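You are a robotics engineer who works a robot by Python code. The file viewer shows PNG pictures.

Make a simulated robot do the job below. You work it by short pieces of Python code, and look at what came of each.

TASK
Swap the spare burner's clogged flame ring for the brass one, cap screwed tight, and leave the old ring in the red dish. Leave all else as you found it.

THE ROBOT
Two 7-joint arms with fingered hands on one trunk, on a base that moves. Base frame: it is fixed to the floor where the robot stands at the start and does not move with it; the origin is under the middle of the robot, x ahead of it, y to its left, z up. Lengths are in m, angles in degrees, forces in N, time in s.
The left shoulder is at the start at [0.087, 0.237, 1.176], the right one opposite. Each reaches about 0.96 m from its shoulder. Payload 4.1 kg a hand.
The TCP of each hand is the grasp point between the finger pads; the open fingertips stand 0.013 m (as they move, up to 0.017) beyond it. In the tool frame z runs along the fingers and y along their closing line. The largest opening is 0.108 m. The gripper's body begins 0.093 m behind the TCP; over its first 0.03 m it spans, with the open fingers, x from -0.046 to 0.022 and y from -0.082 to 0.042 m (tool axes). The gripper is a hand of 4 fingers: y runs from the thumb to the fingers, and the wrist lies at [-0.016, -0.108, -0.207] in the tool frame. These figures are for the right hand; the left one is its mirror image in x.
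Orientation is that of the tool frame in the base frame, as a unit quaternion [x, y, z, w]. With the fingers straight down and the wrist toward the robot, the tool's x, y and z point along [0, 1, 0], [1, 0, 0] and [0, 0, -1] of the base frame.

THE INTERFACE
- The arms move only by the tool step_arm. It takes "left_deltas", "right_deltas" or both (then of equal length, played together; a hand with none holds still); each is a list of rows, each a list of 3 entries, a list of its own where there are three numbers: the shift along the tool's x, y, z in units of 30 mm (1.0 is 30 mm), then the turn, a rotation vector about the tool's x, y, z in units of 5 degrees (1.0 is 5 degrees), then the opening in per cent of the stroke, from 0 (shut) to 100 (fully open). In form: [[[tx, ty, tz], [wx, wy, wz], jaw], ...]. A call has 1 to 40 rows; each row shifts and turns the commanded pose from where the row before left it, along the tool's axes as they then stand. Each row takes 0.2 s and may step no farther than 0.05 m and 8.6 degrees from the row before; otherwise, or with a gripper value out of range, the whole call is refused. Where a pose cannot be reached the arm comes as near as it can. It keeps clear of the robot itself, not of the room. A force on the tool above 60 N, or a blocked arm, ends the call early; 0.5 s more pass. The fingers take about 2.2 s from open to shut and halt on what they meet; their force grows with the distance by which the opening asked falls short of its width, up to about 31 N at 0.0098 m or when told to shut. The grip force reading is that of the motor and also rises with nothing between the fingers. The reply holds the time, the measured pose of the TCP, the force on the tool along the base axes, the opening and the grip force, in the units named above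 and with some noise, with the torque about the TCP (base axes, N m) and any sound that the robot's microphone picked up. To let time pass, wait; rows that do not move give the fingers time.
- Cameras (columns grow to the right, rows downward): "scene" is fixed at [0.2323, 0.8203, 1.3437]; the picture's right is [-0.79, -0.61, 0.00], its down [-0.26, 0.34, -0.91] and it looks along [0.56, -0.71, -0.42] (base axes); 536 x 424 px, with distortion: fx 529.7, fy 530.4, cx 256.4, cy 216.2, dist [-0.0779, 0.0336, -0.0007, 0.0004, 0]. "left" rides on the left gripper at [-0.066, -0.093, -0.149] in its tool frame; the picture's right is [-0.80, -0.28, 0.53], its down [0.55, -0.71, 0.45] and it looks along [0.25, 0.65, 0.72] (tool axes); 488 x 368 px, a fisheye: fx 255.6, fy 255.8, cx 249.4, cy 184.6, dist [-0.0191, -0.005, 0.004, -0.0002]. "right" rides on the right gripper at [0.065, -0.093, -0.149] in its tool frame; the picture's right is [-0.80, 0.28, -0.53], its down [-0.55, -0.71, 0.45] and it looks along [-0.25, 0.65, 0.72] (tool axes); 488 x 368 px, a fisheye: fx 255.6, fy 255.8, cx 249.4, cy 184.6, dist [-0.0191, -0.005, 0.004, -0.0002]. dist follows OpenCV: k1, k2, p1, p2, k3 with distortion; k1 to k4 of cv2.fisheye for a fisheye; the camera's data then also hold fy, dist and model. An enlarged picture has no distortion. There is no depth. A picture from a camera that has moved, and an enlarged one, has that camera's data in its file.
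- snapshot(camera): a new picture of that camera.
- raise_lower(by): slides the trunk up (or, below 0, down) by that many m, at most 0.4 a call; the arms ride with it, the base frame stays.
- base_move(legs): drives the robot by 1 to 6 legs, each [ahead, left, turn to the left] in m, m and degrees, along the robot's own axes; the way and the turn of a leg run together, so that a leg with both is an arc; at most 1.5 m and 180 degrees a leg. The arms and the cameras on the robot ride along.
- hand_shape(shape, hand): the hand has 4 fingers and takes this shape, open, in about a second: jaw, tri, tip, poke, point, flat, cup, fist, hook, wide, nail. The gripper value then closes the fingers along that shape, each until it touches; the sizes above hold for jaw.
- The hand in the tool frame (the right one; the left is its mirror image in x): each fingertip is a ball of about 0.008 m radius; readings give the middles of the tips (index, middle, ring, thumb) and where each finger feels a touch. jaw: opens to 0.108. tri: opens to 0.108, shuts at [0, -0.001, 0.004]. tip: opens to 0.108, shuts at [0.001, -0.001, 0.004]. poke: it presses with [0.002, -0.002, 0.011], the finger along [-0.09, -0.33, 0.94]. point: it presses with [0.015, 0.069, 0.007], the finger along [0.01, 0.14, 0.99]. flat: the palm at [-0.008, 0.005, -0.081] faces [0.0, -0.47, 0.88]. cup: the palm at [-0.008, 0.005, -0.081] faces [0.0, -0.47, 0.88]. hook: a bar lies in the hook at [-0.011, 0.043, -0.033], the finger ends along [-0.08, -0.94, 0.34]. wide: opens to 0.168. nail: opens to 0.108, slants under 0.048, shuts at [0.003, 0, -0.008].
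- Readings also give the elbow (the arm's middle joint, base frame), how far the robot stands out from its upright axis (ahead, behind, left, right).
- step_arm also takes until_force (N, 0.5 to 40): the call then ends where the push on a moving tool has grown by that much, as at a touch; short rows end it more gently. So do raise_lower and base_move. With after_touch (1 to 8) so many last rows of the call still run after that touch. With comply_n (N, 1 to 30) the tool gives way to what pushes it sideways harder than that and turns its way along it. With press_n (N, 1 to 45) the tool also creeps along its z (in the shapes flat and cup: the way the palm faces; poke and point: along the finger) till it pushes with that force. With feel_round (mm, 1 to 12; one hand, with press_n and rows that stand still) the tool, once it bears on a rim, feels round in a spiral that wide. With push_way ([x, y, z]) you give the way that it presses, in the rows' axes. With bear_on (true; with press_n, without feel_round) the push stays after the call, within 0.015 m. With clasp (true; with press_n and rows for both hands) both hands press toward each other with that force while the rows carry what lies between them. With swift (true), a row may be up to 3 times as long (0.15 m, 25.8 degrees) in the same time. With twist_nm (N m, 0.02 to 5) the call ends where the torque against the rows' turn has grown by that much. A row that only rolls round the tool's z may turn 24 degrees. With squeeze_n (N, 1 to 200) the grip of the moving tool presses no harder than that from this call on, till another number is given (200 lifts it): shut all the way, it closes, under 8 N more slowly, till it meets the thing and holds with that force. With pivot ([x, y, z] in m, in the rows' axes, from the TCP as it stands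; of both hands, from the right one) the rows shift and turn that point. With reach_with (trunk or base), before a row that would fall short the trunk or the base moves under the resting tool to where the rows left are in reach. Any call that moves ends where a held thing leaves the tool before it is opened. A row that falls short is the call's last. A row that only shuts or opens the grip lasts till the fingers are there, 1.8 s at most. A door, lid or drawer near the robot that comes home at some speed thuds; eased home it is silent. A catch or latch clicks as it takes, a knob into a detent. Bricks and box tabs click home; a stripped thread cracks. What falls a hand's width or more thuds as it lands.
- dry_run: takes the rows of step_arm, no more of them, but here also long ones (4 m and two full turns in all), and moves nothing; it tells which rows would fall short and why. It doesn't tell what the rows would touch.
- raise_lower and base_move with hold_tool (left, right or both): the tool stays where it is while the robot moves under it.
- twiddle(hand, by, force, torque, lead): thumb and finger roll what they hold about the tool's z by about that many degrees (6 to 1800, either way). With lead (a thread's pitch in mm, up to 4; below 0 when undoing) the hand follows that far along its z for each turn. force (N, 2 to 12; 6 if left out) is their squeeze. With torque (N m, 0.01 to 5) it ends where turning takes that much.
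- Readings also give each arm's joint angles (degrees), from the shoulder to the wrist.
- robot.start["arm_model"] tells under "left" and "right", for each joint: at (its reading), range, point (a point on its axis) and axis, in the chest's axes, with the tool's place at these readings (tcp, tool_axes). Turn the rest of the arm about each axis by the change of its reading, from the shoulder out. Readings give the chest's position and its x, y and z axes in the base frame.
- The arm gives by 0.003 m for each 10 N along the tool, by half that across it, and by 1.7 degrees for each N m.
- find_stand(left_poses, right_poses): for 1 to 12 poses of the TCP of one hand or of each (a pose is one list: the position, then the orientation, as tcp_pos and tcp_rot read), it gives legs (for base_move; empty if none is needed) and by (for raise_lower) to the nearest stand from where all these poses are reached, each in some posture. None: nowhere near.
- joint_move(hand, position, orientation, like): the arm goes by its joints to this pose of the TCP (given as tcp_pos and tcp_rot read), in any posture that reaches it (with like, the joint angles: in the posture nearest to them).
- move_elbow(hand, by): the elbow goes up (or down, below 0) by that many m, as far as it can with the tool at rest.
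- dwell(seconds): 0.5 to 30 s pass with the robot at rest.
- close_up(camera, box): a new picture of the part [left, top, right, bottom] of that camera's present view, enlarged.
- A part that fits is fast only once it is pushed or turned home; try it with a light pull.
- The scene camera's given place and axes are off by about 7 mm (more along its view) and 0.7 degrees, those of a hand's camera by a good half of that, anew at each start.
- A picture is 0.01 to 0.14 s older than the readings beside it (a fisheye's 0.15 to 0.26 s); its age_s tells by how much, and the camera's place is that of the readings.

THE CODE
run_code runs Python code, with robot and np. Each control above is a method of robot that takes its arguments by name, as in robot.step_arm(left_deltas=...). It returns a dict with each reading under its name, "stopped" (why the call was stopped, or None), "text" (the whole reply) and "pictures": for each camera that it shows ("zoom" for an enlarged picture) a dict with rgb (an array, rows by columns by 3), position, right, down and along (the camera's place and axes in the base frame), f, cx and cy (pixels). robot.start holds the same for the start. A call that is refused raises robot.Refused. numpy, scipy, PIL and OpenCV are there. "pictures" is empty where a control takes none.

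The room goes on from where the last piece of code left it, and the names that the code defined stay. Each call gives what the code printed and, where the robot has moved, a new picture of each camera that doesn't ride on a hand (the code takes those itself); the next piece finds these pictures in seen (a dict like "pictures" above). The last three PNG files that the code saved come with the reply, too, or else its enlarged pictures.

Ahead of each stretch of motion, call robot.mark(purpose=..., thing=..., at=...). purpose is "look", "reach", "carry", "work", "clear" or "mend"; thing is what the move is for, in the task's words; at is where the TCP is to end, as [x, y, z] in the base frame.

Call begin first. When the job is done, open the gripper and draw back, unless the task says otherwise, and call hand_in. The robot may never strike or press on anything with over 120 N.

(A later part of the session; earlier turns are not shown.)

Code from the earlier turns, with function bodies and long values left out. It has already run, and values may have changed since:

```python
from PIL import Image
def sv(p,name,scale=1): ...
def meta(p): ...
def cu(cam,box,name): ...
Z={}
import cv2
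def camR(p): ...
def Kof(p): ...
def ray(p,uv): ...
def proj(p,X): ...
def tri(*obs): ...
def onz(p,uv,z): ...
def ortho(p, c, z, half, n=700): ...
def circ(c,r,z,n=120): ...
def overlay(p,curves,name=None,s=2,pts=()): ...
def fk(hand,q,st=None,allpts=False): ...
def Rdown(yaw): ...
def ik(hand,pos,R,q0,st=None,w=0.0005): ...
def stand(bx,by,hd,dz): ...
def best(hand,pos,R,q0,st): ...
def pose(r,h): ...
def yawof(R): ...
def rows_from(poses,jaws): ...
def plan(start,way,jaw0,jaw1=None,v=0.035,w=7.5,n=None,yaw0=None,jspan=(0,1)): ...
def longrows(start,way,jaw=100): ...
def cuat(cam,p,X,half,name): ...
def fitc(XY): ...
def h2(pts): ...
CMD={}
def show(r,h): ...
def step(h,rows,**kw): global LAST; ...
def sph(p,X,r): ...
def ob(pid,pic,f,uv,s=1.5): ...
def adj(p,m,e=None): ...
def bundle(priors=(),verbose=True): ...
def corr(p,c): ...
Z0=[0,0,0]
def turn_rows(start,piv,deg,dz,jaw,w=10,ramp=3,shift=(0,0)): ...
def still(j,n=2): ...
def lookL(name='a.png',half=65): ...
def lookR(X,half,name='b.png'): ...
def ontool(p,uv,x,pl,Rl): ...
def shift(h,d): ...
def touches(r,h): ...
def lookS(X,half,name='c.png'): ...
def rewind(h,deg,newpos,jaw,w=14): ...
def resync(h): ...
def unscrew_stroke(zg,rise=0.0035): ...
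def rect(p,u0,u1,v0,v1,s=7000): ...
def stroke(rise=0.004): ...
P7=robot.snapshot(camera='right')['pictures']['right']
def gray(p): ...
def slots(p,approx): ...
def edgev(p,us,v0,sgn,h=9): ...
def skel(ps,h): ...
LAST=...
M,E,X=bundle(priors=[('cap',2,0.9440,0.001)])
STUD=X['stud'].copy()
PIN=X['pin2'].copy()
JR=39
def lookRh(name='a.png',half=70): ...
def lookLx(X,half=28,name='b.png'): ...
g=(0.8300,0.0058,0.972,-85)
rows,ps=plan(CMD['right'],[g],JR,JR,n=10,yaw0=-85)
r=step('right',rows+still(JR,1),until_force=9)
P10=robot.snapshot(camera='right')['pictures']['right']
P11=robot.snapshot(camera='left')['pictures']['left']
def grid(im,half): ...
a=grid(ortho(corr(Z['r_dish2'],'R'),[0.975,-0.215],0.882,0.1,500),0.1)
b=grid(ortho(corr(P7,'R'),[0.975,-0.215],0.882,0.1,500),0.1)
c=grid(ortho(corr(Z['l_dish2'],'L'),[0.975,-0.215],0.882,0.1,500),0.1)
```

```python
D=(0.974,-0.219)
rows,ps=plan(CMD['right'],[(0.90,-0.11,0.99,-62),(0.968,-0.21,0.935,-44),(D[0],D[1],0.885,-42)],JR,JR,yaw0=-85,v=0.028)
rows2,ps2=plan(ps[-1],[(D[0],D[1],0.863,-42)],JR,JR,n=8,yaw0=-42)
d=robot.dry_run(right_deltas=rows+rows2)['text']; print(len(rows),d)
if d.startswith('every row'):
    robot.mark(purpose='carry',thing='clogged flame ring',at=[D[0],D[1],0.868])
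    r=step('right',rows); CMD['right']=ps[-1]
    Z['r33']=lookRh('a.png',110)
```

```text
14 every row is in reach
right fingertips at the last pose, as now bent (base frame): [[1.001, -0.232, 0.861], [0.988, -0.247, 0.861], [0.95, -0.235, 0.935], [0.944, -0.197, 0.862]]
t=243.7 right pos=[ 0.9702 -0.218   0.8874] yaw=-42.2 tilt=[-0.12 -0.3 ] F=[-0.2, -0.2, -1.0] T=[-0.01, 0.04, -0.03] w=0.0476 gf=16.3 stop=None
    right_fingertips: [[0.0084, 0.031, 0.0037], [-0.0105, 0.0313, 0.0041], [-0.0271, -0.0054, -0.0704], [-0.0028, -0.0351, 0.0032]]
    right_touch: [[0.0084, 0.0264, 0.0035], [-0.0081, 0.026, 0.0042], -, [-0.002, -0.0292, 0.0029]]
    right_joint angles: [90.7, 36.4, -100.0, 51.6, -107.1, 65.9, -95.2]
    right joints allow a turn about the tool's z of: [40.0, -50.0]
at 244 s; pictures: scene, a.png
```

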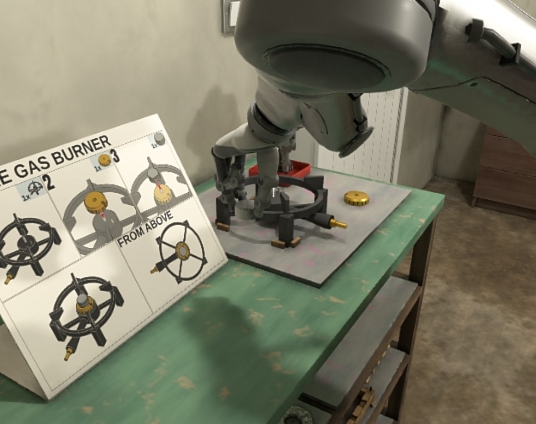

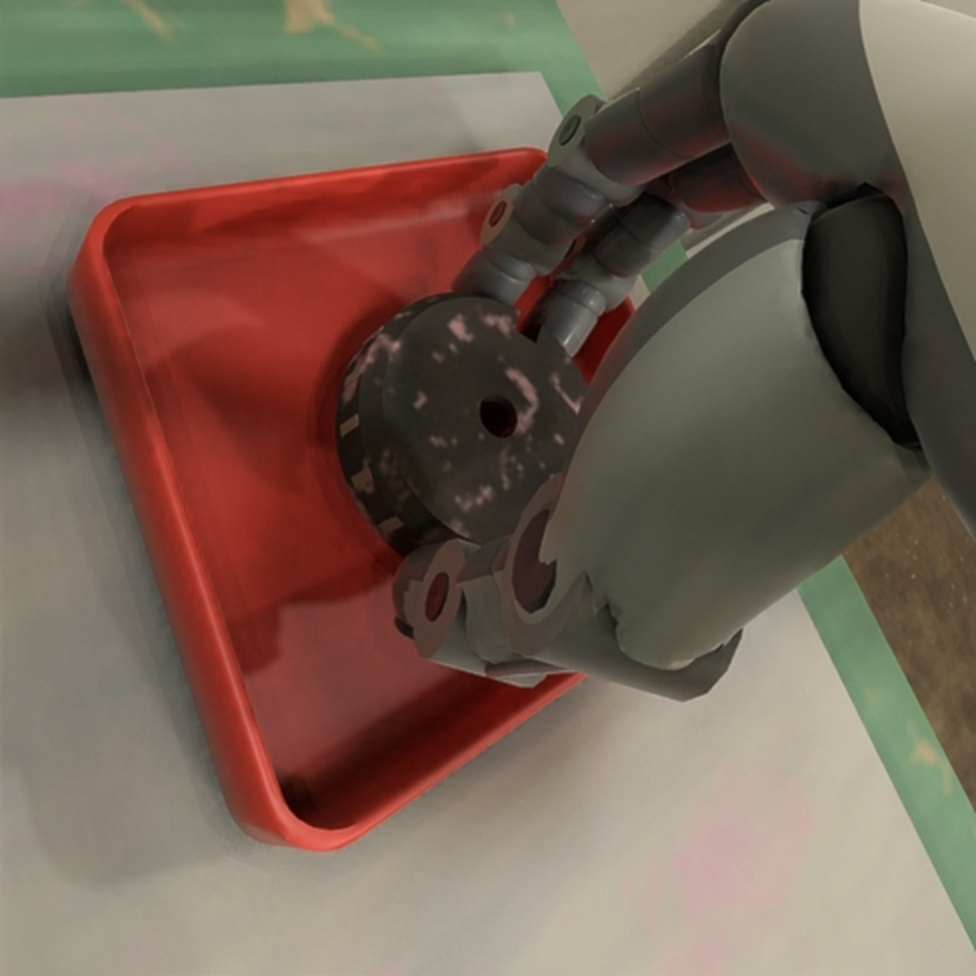

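```python
r=step('right',rows2,until_force=3)
print(r['stopped'])
if r['stopped'] and r['right_tcp_pos'][2]<0.874:
    robot.mark(purpose='clear',thing='clogged flame ring',at=[D[0],D[1],0.868])
    r=step('right',[[Z0,Z0,58]])
Z['r34']=lookRh('a.png',110)
```

```text
t=245.7 right pos=[ 0.9715 -0.2189  0.87  ] yaw=-42.2 tilt=[-0.12 -0.3 ] F=[-0.7, 0.2, -2.1] T=[-0.01, 0.02, 0.01] w=0.0476 gf=16.9 stop=stopped in row 8 (right hand): the force on the tool changed by as much as was asked; the commanded pose now lies on the row's line, as far along as the tool got
    right_fingertips: [[0.0084, 0.031, 0.0037], [-0.0105, 0.0313, 0.0041], [-0.0271, -0.0054, -0.0704], [-0.0028, -0.0351, 0.0032]]
    right_touch: [[0.0079, 0.0261, 0.004], [-0.0078, 0.0264, 0.0045], -, [-0.0021, -0.0287, 0.0031]]
    right_joint angles: [89.3, 35.5, -100.3, 50.6, -107.8, 64.8, -94.7]
    right joints allow a turn about the tool's z of: [40.0, -50.0]
    stopped in row 8 (right hand): the force on the tool changed by as much as was asked; the commanded pose now lies on the row's line, as far along as the tool got
stopped in row 8 (right hand): the force on the tool changed by as much as was asked; the commanded pose now lies on the row's line, as far along as the tool got
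t=248.0 right pos=[ 0.9716 -0.2187  0.8683] yaw=-42.2 tilt=[-0.12 -0.3 ] F=[-0.7, 0.3, 0.5] T=[-0.02, 0.01, 0.04] w=0.0635 gf=0.0 stop=None
    right_mean force: [-0.06, 0.16, 0.01]
    right_fingertips: [[0.0098, 0.0387, 0.0046], [-0.0101, 0.0388, 0.0042], [-0.0264, -0.0086, -0.0609], [-0.0043, -0.0405, 0.0025]]
    right_joint angles: [89.3, 35.5, -100.3, 50.5, -107.8, 64.8, -94.7]
    right joints allow a turn about the tool's z of: [40.0, -50.0]
at 248 s; pictures: scene, a.png
```

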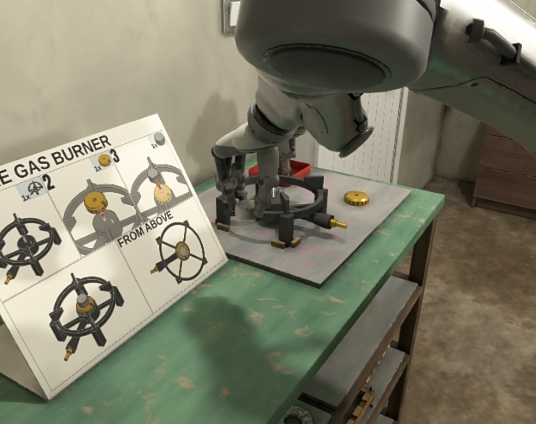

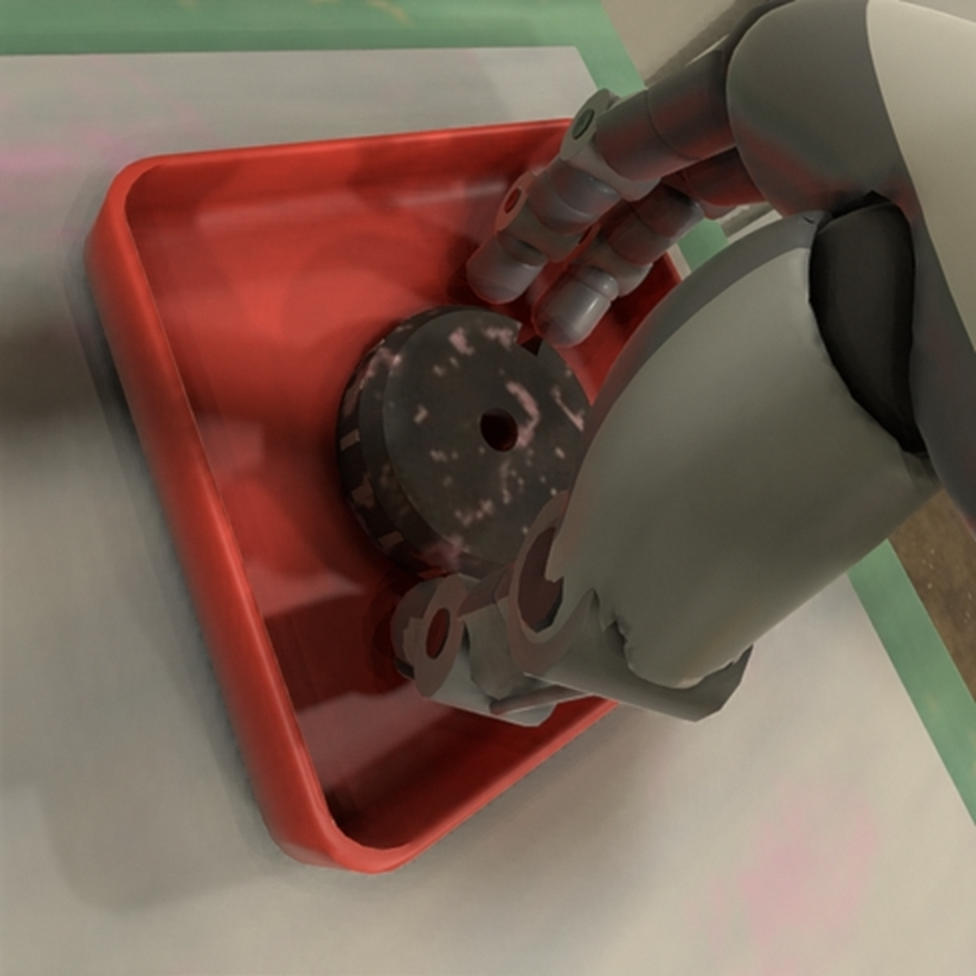

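```python
CMD['right']=(pose(LAST,'right')[0]+[0.002,0,-0.001],Rdown(-42))
p0=CMD['right'][0]
tB=(0.7445,-0.2045,0.903,25)
rows,ps=plan(CMD['right'],[(p0[0]-0.002,p0[1],0.905,-42),(0.90,-0.215,0.935,-22),(0.76,-0.206,0.925,20),tB],58,68,yaw0=-42,v=0.028,jspan=(0.3,0.8))
rows2,ps2=plan(ps[-1],[(tB[0],tB[1],0.862,25)],68,68,n=8,yaw0=25)
d=robot.dry_run(right_deltas=rows+rows2)['text']; print(len(rows),d)
if d.startswith('every row'):
    robot.mark(purpose='reach',thing='brass flame ring',at=list(tB[:3]))
    r=step('right',rows+still(68,1)); CMD['right']=ps[-1]
    p=robot.snapshot(camera='right')['pictures']['right']
    Z['r35']=cuat('right',p,[0.7445,-0.2045,0.865],55,'a.png')
    Z['l35']=lookLx([0.75,-0.2,0.865],20)
```

```text
13 every row is in reach
right fingertips at the last pose, as now bent (base frame): [[0.774, -0.179, 0.859], [0.783, -0.197, 0.859], [0.747, -0.232, 0.924], [0.708, -0.225, 0.861]]
t=251.3 right pos=[ 0.7422 -0.2052  0.907 ] yaw=24.9 tilt=[ 0.13 -0.22] F=[-0.1, 0.2, 0.7] T=[-0.02, -0.02, -0.01] w=0.0735 gf=0.1 stop=None
    right_fingertips: [[0.0101, 0.0435, 0.0044], [-0.0098, 0.0439, 0.0052], [-0.0264, -0.0086, -0.0609], [-0.0051, -0.045, 0.0033]]
    right_joint angles: [92.4, 71.4, -102.7, 110.3, -111.7, 35.4, -132.2]
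    right joints allow a turn about the tool's z of: [330.0, -10.0]
at 251 s; pictures: scene, a.png, b.png
```

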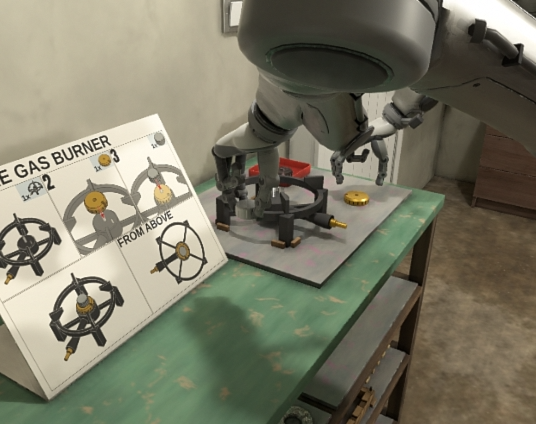

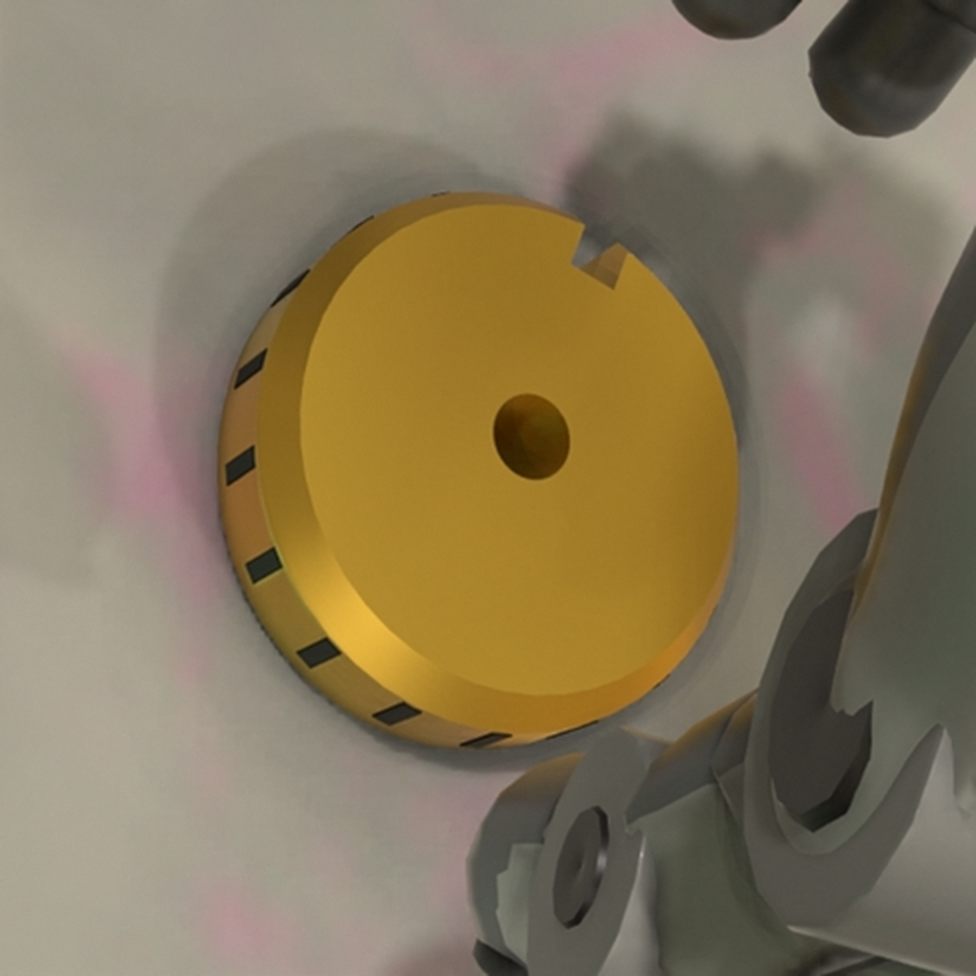

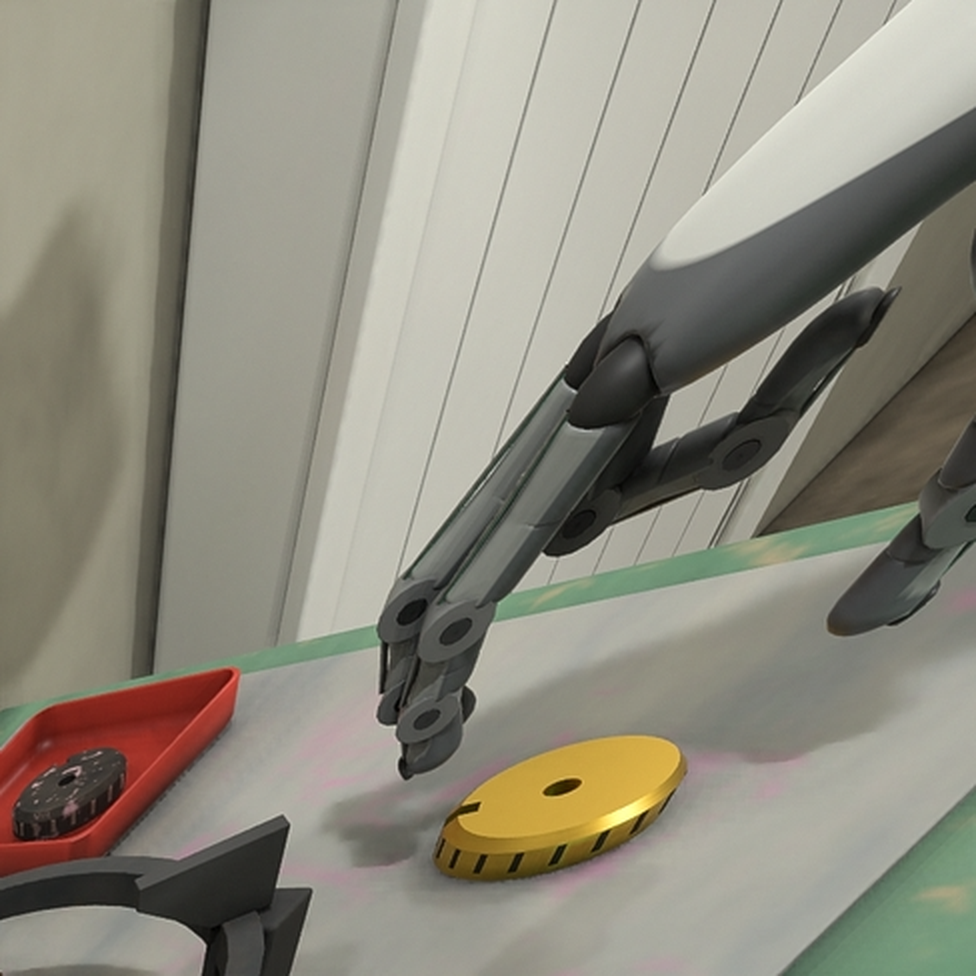

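```python
qR=corr(Z['r35'],'R'); qL=corr(Z['l35'],'L')
print(tri((qR,h2((531.5,437))),(qL,h2((562,787)))))
e=h2([(300,410),(480,206),(737,470),(545,694),(345,265),(690,320),(690,625),(385,615)])
for z in [0.867,0.8684,0.870]:
    c=onz(qR,h2((531.5,437)),z); N=onz(qR,h2([(571,263),(615,290),(585,225),(628,251)]),z); d=N[:,:2]-c[:2]
    print(z,c,fitc(onz(qR,e,z)),np.degrees(np.arctan2(d[:,1],d[:,0])),np.degrees(np.arctan2(d[:,1],d[:,0])).mean())
```

```text
(array([ 0.7453, -0.2054,  0.8678]), array([0.0008, 0.0008]))
0.867 [ 0.7449 -0.2054  0.867 ] (array([ 0.7451, -0.2052]), np.float64(0.026242624680437796), np.float64(0.00039806754440985075)) [34.0746 17.3726 32.6493 19.4483] 25.886235001479562
0.8684 [ 0.7441 -0.2053  0.8684] (array([ 0.7443, -0.205 ]), np.float64(0.026046793650466082), np.float64(0.0003950970344792147)) [34.0746 17.3726 32.6493 19.4483] 25.88623500147956
0.87 [ 0.7431 -0.2051  0.87  ] (array([ 0.7433, -0.2048]), np.float64(0.02582298675908312), np.float64(0.0003917021659871005)) [34.0746 17.3726 32.6493 19.4483] 25.886235001479587
at 251 s; pictures: none, as the robot has not moved
```

```python
CMD['right']=(pose(LAST,'right')[0],Rdown(25))
g=(0.7447,-0.2040,0.8635,25.8)
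rows,ps=plan(CMD['right'],[(g[0],g[1],0.880,25.8),g],68,62,n=12,yaw0=25)
robot.mark(purpose='reach',thing='brass flame ring',at=[g[0],g[1],0.866])
r=step('right',rows,until_force=3); CMD['right']=ps[-1]
Z['r36']=lookRh('a.png',70)
Z['s36']=lookS([0.7445,-0.205,0.87],24,'b.png')
```

```text
t=254.4 right pos=[ 0.7456 -0.203   0.8655] yaw=26.0 tilt=[ 0.04 -0.16] F=[0.0, 0.5, -0.1] T=[0.0, 0.0, 0.0] w=0.0674 gf=0.1 stop=stopped in row 12 (right hand): the force on the tool changed by as much as was asked; the commanded pose now lies on the row's line, as far along as the tool got
    right_fingertips: [[0.01, 0.0417, 0.0044], [-0.0098, 0.041, 0.0039], [-0.0264, -0.0086, -0.0609], [-0.0033, -0.0421, 0.0025]]
    right_joint angles: [87.8, 68.3, -102.2, 107.9, -117.0, 33.3, -130.0]
    right joints allow a turn about the tool's z of: [330.0, -10.0]
    stopped in row 12 (right hand): the force on the tool changed by as much as was asked; the commanded pose now lies on the row's line, as far along as the tool got
at 254 s; pictures: scene, a.png, b.png
```

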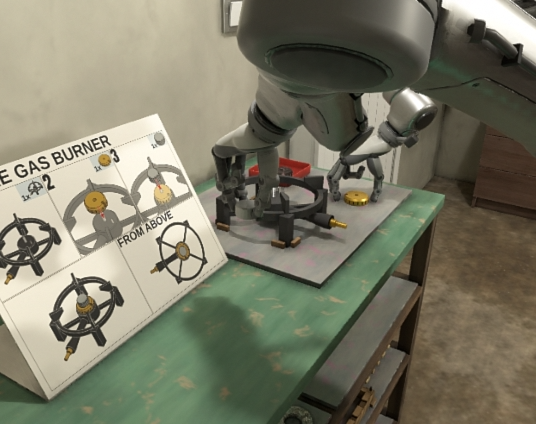

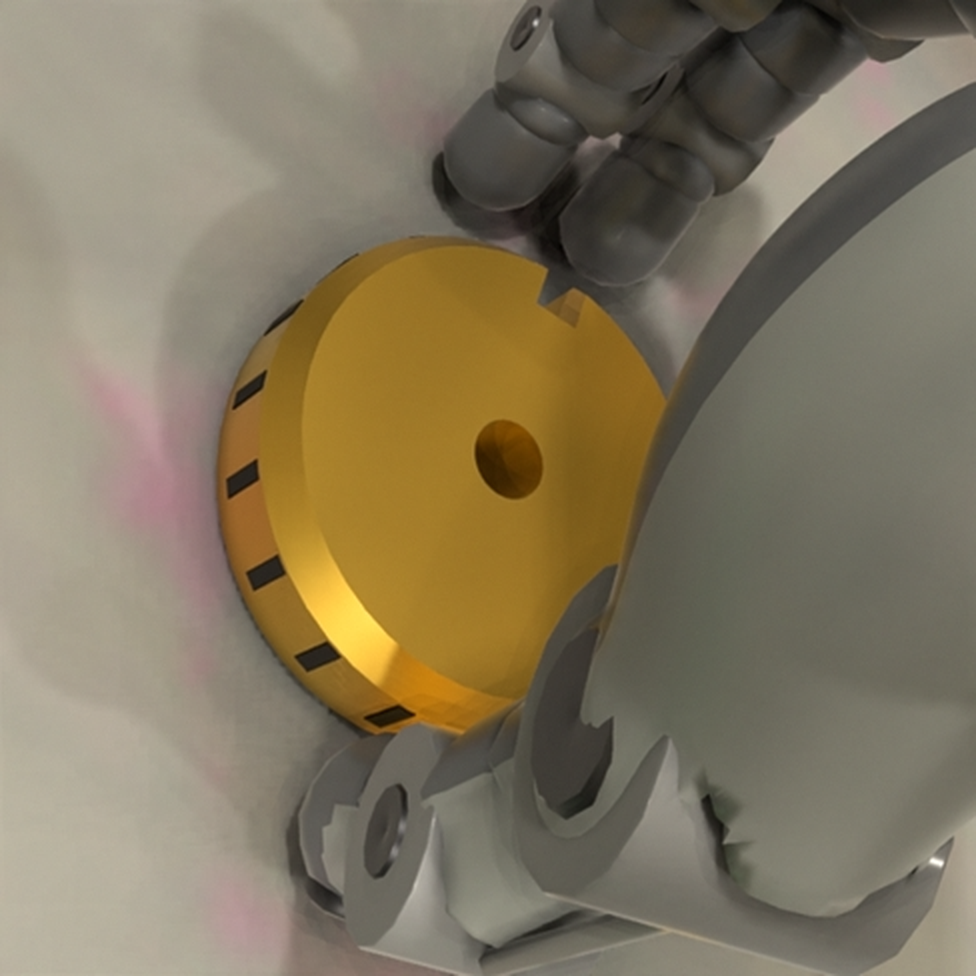

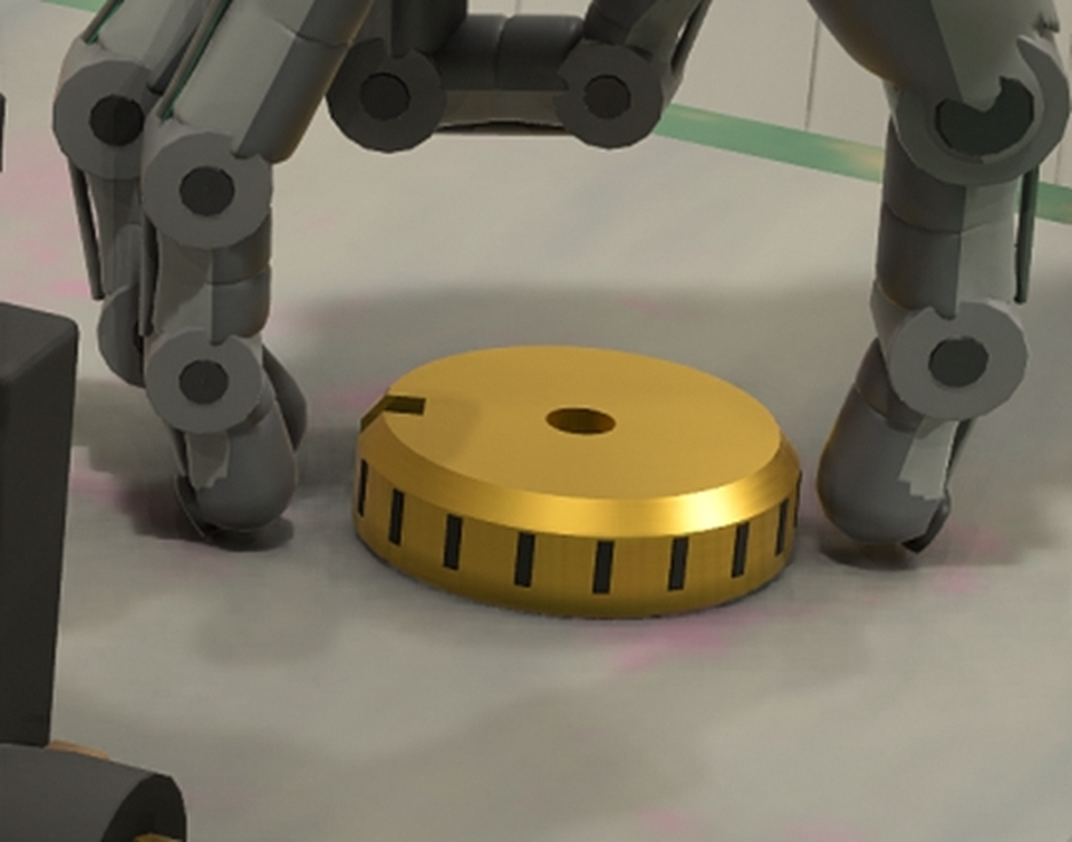

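```python
CMD['right']=(pose(LAST,'right')[0],Rdown(25.8))
r=step('right',[[shift('right',(-0.0005,-0.0003,-0.0008)),Z0,56],[Z0,Z0,JR]]+still(JR,2))
Z['r37']=lookRh('a.png',70)
Z['s37']=lookS([0.7445,-0.205,0.87],24,'b.png')
```

```text
t=255.9 right pos=[ 0.7448 -0.2049  0.8652] yaw=25.9 tilt=[ 0.1  -0.06] F=[0.7, 0.0, 1.4] T=[0.0, -0.05, -0.05] w=0.0468 gf=14.5 stop=None
    right_mean force: [0.71, 0.1, 1.29]
    right_fingertips: [[0.0091, 0.0334, 0.0048], [-0.0096, 0.0345, 0.004], [-0.0272, -0.0058, -0.0706], [-0.0035, -0.0311, 0.0024]]
    right_touch: [[0.0088, 0.0299, 0.0053], [-0.008, 0.0297, 0.0046], -, [-0.001, -0.0263, 0.0037]]
    right_joint angles: [87.7, 68.6, -102.2, 108.1, -117.2, 33.2, -129.9]
    right joints allow a turn about the tool's z of: [330.0, -10.0]
at 256 s; pictures: scene, a.png, b.png
```

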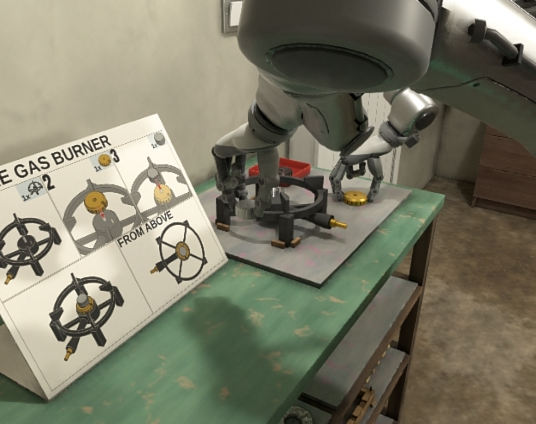

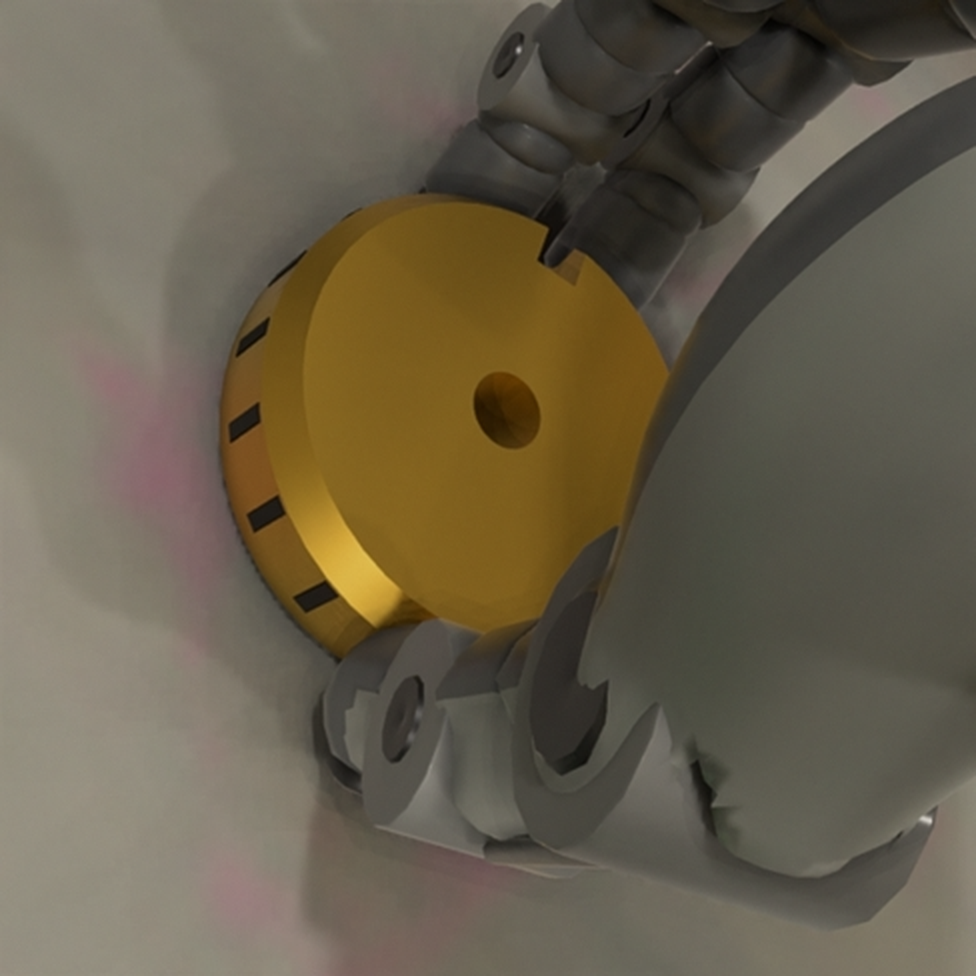

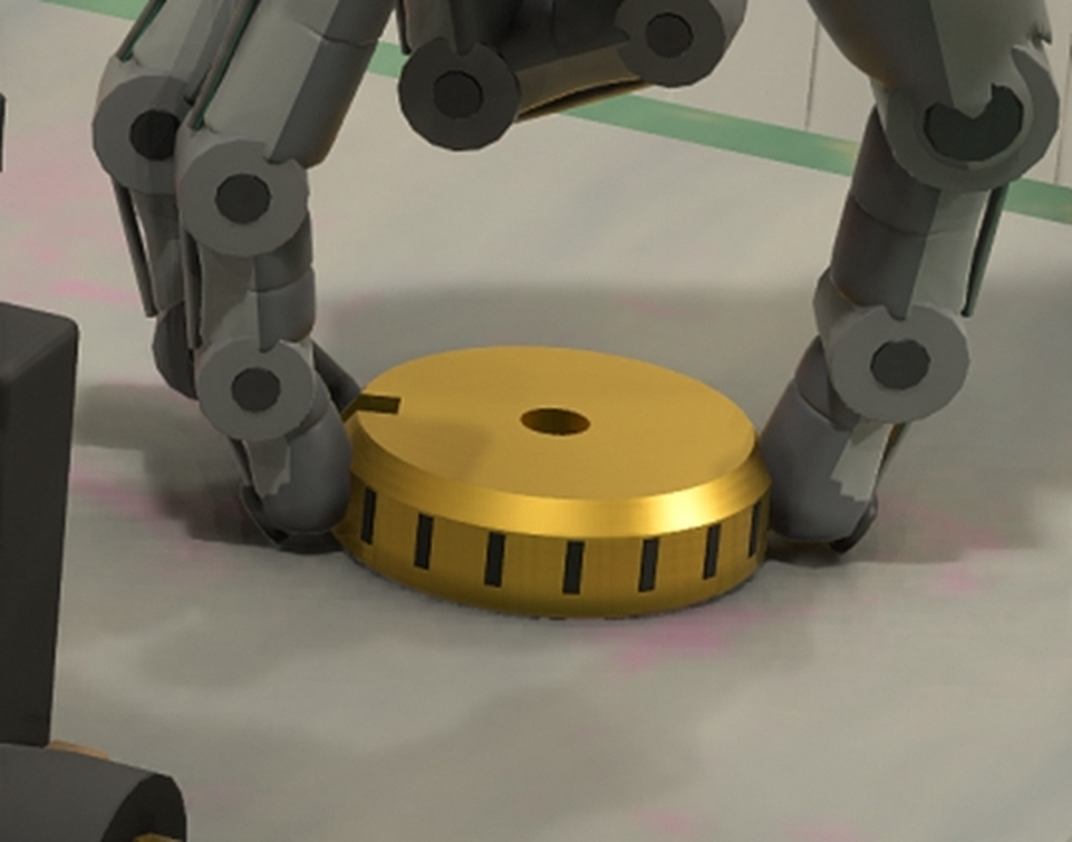

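```python
CMD['right']=(pose(LAST,'right')[0],Rdown(25.8)); p0=CMD['right'][0]
rows,ps=plan(CMD['right'],[(p0[0],p0[1],p0[2]+0.02,25.8)],JR,JR,n=4,yaw0=25.8)
robot.mark(purpose='carry',thing='brass flame ring',at=[0.830,0.0075,0.968])
tS=(0.8305,0.0070,0.966,-84)
rows2,ps2=plan(ps[-1],[(0.765,-0.185,0.965,2),(0.805,-0.07,0.995,-52),(0.829,0.004,0.985,-81),tS],JR,JR,yaw0=25.8,v=0.026,w=7)
rows,ps=plan(CMD['right'],[(p0[0],p0[1],p0[2]+0.025,25.3),(0.765,-0.185,0.965,2),(0.805,-0.07,0.995,-52),(0.829,0.004,0.985,-81),tS],JR,JR,yaw0=25.8,v=0.024,w=7)
d=robot.dry_run(right_deltas=rows)['text']; print(len(rows),d)
if d.startswith('every row'):
    r=step('right',rows+still(JR,2)); CMD['right']=ps[-1]
    Z['r38']=lookRh('a.png',70); Z['l38']=lookLx([0.829,0.006,0.945],30)
```

```text
20 every row is in reach
right fingertips at the last pose, as now bent (base frame): [[0.844, -0.024, 0.96], [0.826, -0.027, 0.96], [0.803, 0.012, 1.034], [0.825, 0.039, 0.961]]
t=260.8 right pos=[0.83   0.0092 0.9637] yaw=-83.8 tilt=[0.11 0.01] F=[0.4, 0.5, -1.9] T=[-0.03, -0.04, 0.0] w=0.048 gf=17.9 stop=None
    right_mean force: [0.15, 0.15, -1.32]
    right_fingertips: [[0.0091, 0.0334, 0.0048], [-0.0082, 0.0338, 0.0032], [-0.0269, -0.0047, -0.0711], [-0.003, -0.0318, 0.003]]
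    right_touch: [[0.0083, 0.0292, 0.0041], [-0.0078, 0.0291, 0.0039], -, [-0.0013, -0.0265, 0.0031]]
    right_joint angles: [103.0, 13.2, -98.3, 47.6, -90.2, 104.5, -46.9]
    right joints allow a turn about the tool's z of: [30.0, -130.0]
at 261 s; pictures: scene, a.png, b.png
```

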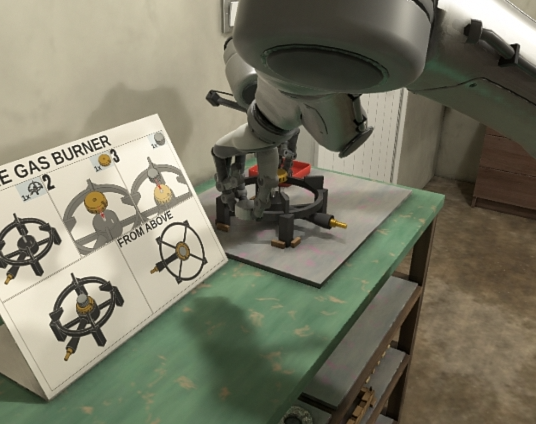

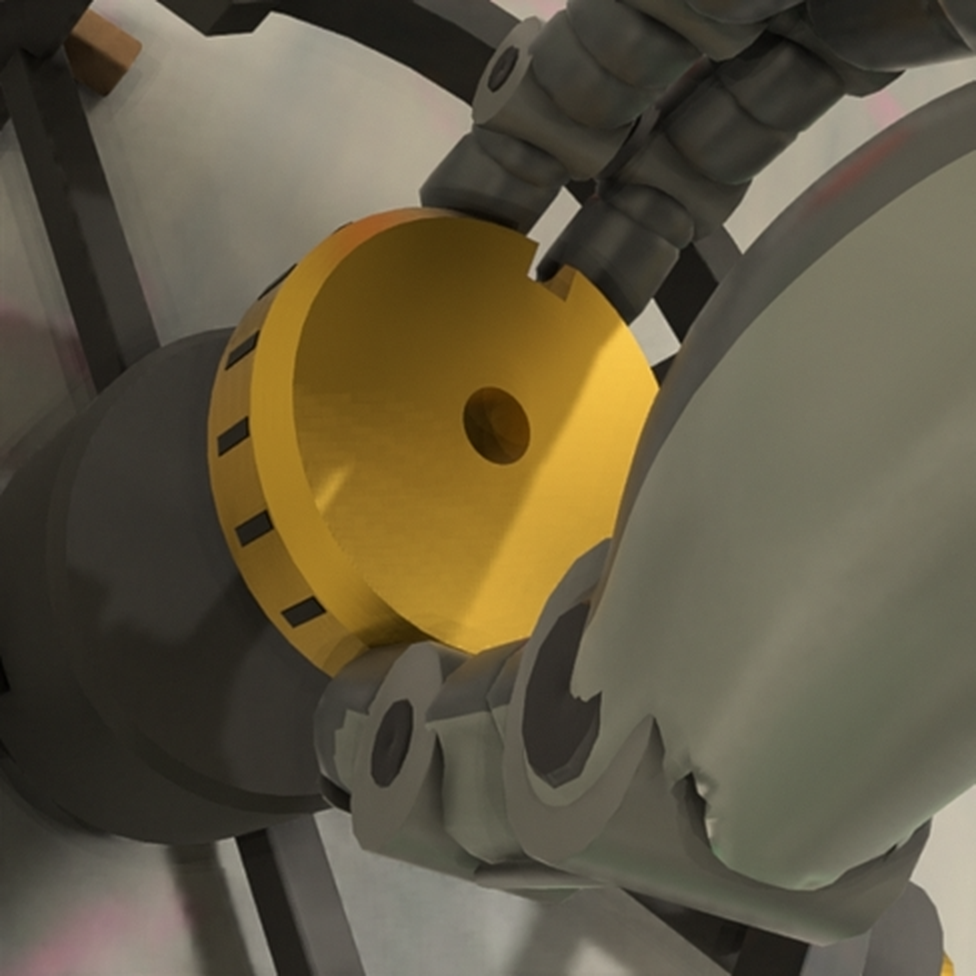

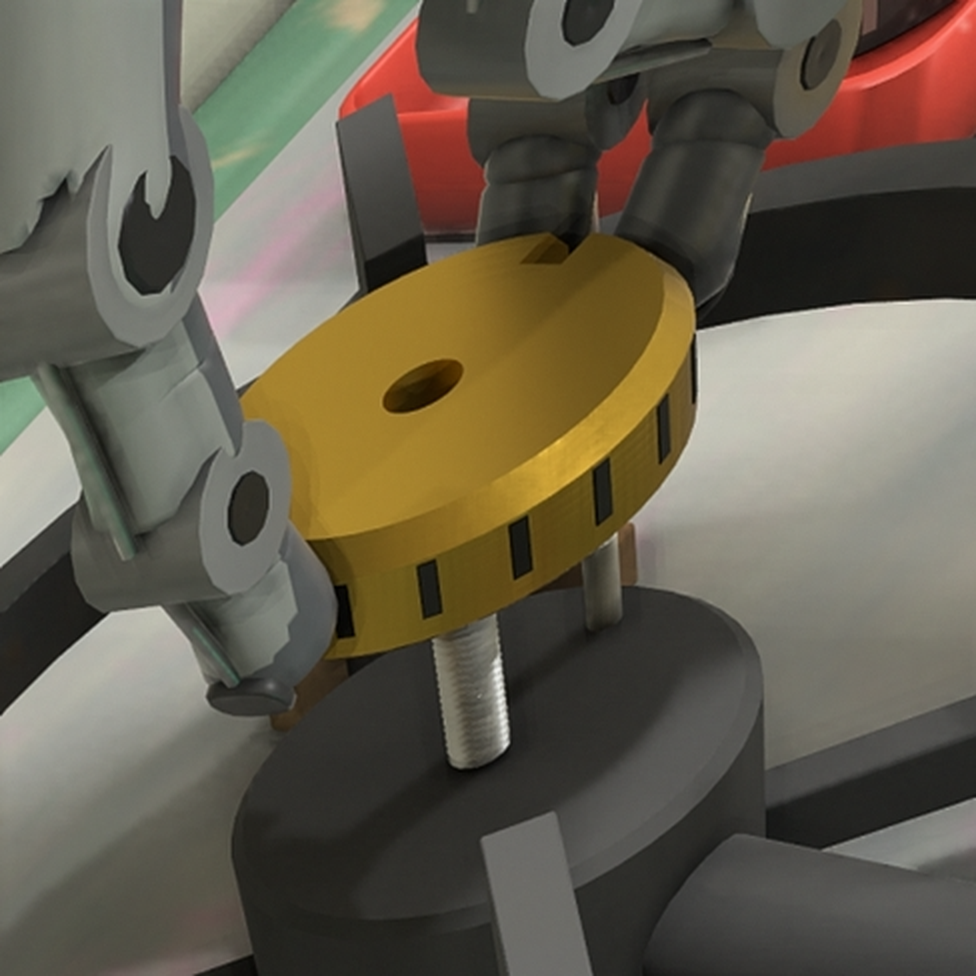

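```python
qR=corr(Z['r38'],'R'); qL=corr(Z['l38'],'L')
H,res=tri((qR,h2((496.5,425.5))),(qL,h2((423,386)))); print('hole',H,res)
pr,Rr=pose(LAST,'right'); print('in hand',Rr.T@(H-pr))
# in-hand height from the pick-up picture (ring flat on the board)
zt=pr[2]+0.0032
for z in [zt,H[2]]:
    c=onz(qR,h2((496.5,425.5)),z); N=onz(qR,h2([(528,276),(565,301),(539,242),(576,267)]),z); d=N[:,:2]-c[:2]
    a=np.degrees(np.arctan2(d[:,1],d[:,0])); print(z,c,a,a.mean())
    cl=onz(qL,h2((423,386)),z); N=onz(qL,h2([(521,263),(567,263),(549,232),(595,233)]),z); d=N[:,:2]-cl[:2]
    a=np.degrees(np.arctan2(d[:,1],d[:,0])); print('  L',cl,a,a.mean())
# reference: the body and stud in the same pictures
q32=corr(Z['l32'],'L')
print('stud top L32',onz(q32,h2((456,577)),STUD[2]),'pin top',onz(q32,h2((586,527)),PIN[2]))
q31=corr(Z['r31'],'R'); print('stud top R31',onz(q31,h2((552,429)),STUD[2]))
q30=corr(Z['r30'],'R'); s30=onz(q30,h2((577,402)),STUD[2]); p30=onz(q30,h2((600,227)),PIN[2]); print('R30',s30,p30,np.degrees(np.arctan2(*(p30-s30)[1::-1])))
ZB=0.9112
cur2=[circ(STUD,0.0313,ZB),circ(STUD,0.004,ZB),circ(PIN,0.002,ZB),circ(H,0.0255,H[2]),circ(H,0.0284,H[2]-0.016),circ(H,0.0045,H[2])]
overlay(qR,cur2,'a.png'); overlay(qL,cur2,'b.png')
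overlay(corr(Z['r32'],'R'),cur2[:3],'c.png')
```

```text
hole [0.8305 0.0083 0.9657] [0.0001 0.0001]
in hand [ 0.0004  0.001  -0.002 ]
0.9669 [0.831  0.0092 0.9669] [-77.2239 -93.1917 -78.3756 -91.253 ] -85.01101813000619
  L [0.829  0.0095 0.9669] [-77.2699 -95.3062 -78.3092 -93.1253] -86.00265009490482
0.965660599944504 [0.8306 0.0083 0.9657] [-77.2239 -93.1917 -78.3756 -91.253 ] -85.01101813000622
  L [0.8306 0.0082 0.9657] [-77.2699 -95.3062 -78.3092 -93.1253] -86.00265009490487
stud top L32 [0.8282 0.0079 0.9386] pin top [ 0.831  -0.0173  0.9255]
stud top R31 [0.8306 0.0101 0.9386]
R30 [0.8292 0.0066 0.9386] [ 0.8319 -0.0188  0.9255] -83.99315246082509
at 261 s; pictures: a.png, b.png, c.png
```

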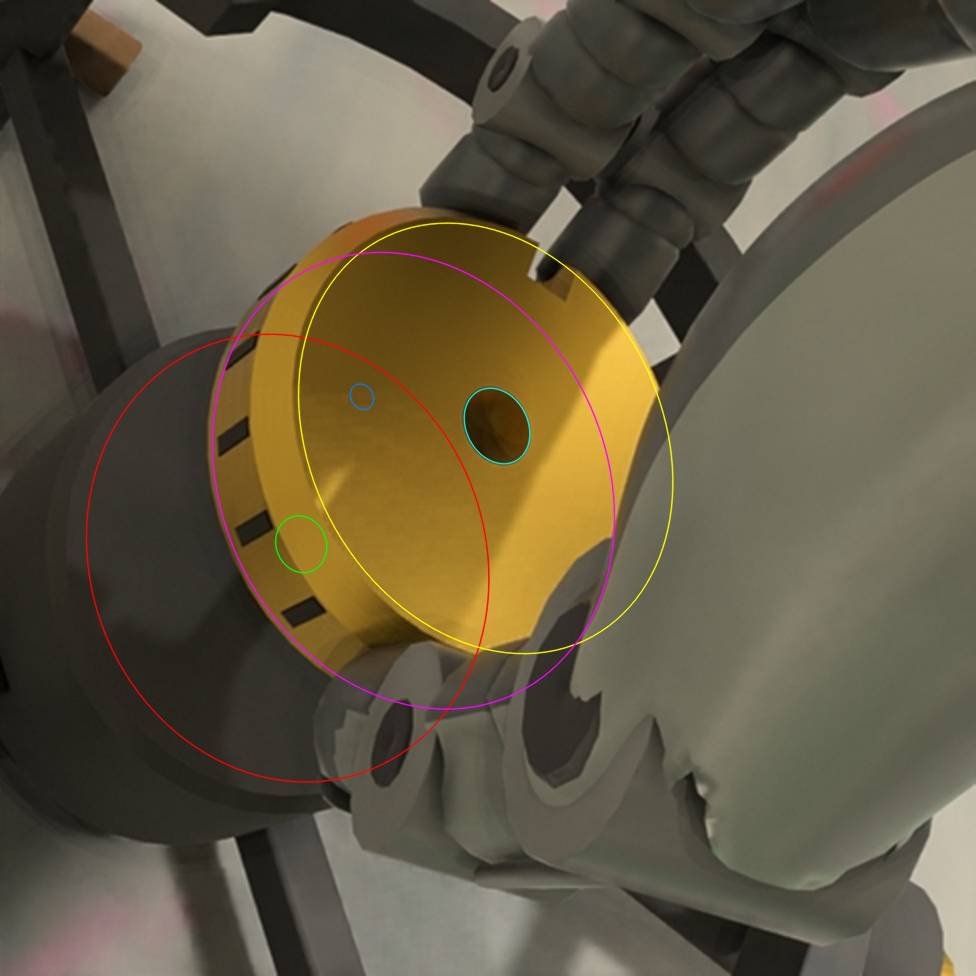

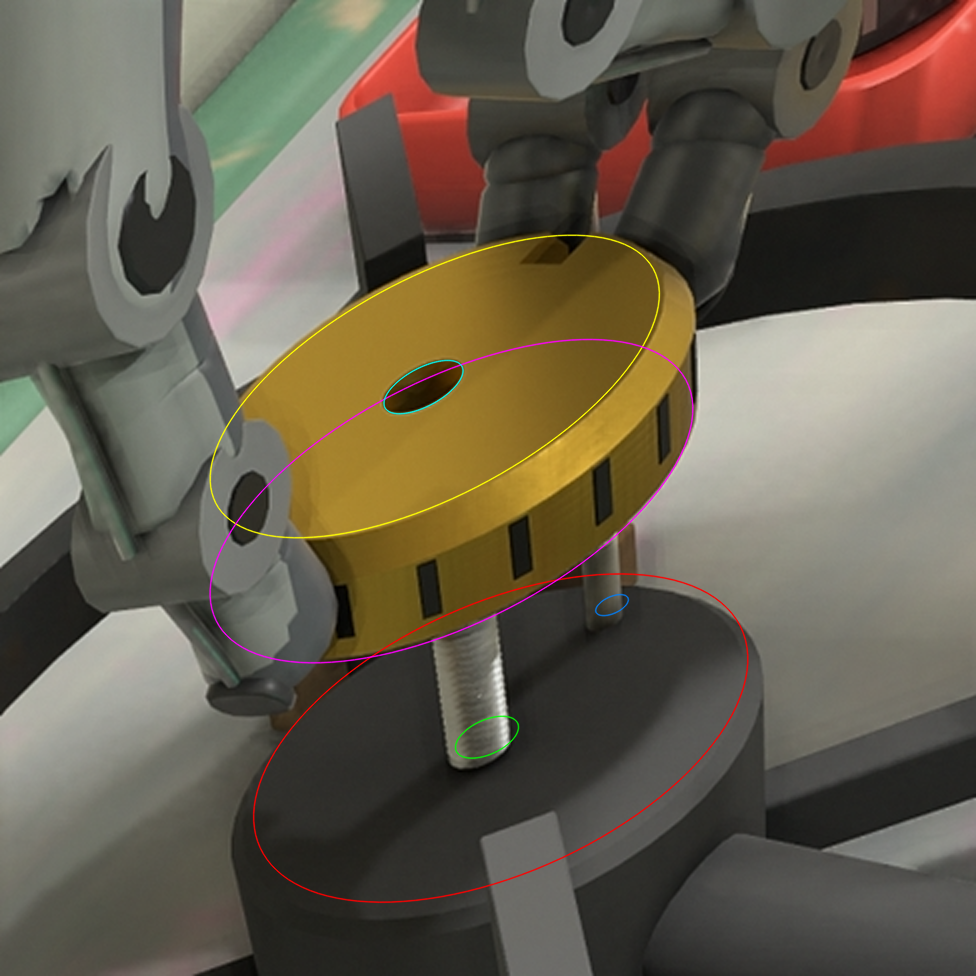

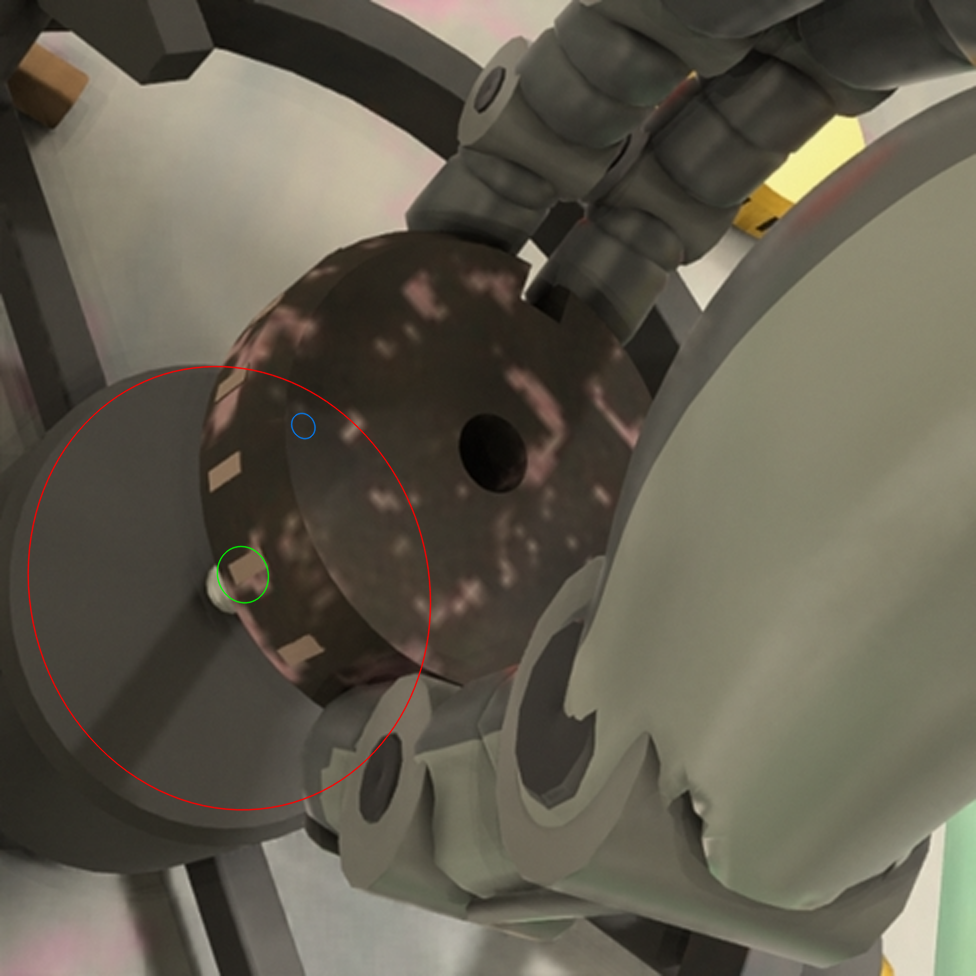

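```python
def enh(p,lo=20,hi=110,s=2):
    im=cv2.resize(np.asarray(p['rgb']).astype(np.float32),None,fx=s,fy=s,interpolation=cv2.INTER_CUBIC)
    return np.clip((im-lo)/(hi-lo)*255,0,255).astype(np.uint8)
def refine_edge(p,c,r,z,angs,w=0.0022,sgn=None):
    """radial edge search on the plane z around the circle (c,r)"""
    g=gray(p); out=[]
    rr=np.linspace(r-w,r+w,45)
    for a in np.radians(angs):
        prof=0
        for da in (-0.03,-0.015,0,0.015,0.03):
            Xs=np.c_[c[0]+rr*np.cos(a+da),c[1]+rr*np.sin(a+da),np.full(45,z)]
            uv=proj(p,Xs).astype(np.float32)
            prof=prof+cv2.remap(g,uv[None,:,0],uv[None,:,1],cv2.INTER_LINEAR)[0]
        d=np.gradient(cv2.GaussianBlur(prof[None],(0,0),1.5)[0]); d=np.abs(d) if sgn is None else sgn*d
        i=np.argmax(d[2:-2])+2; out.append(proj(p,[c[0]+rr[i]*np.cos(a),c[1]+rr[i]*np.sin(a),z])[0])
    return np.array(out)
p=robot.snapshot(camera='right')['pictures']['right']
Z['r39']=cuat('right',p,[0.829,0.007,0.911],55,None)
Image.fromarray(enh(Z['r39'],20,100)).save('a.png')
Image.fromarray(enh(Z['l38'],25,110)).save('b.png')
Z['s39']=lookS([0.829,0.006,0.94],24,'c.png')
```

```text
at 261 s; pictures: a.png, b.png, c.png
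```

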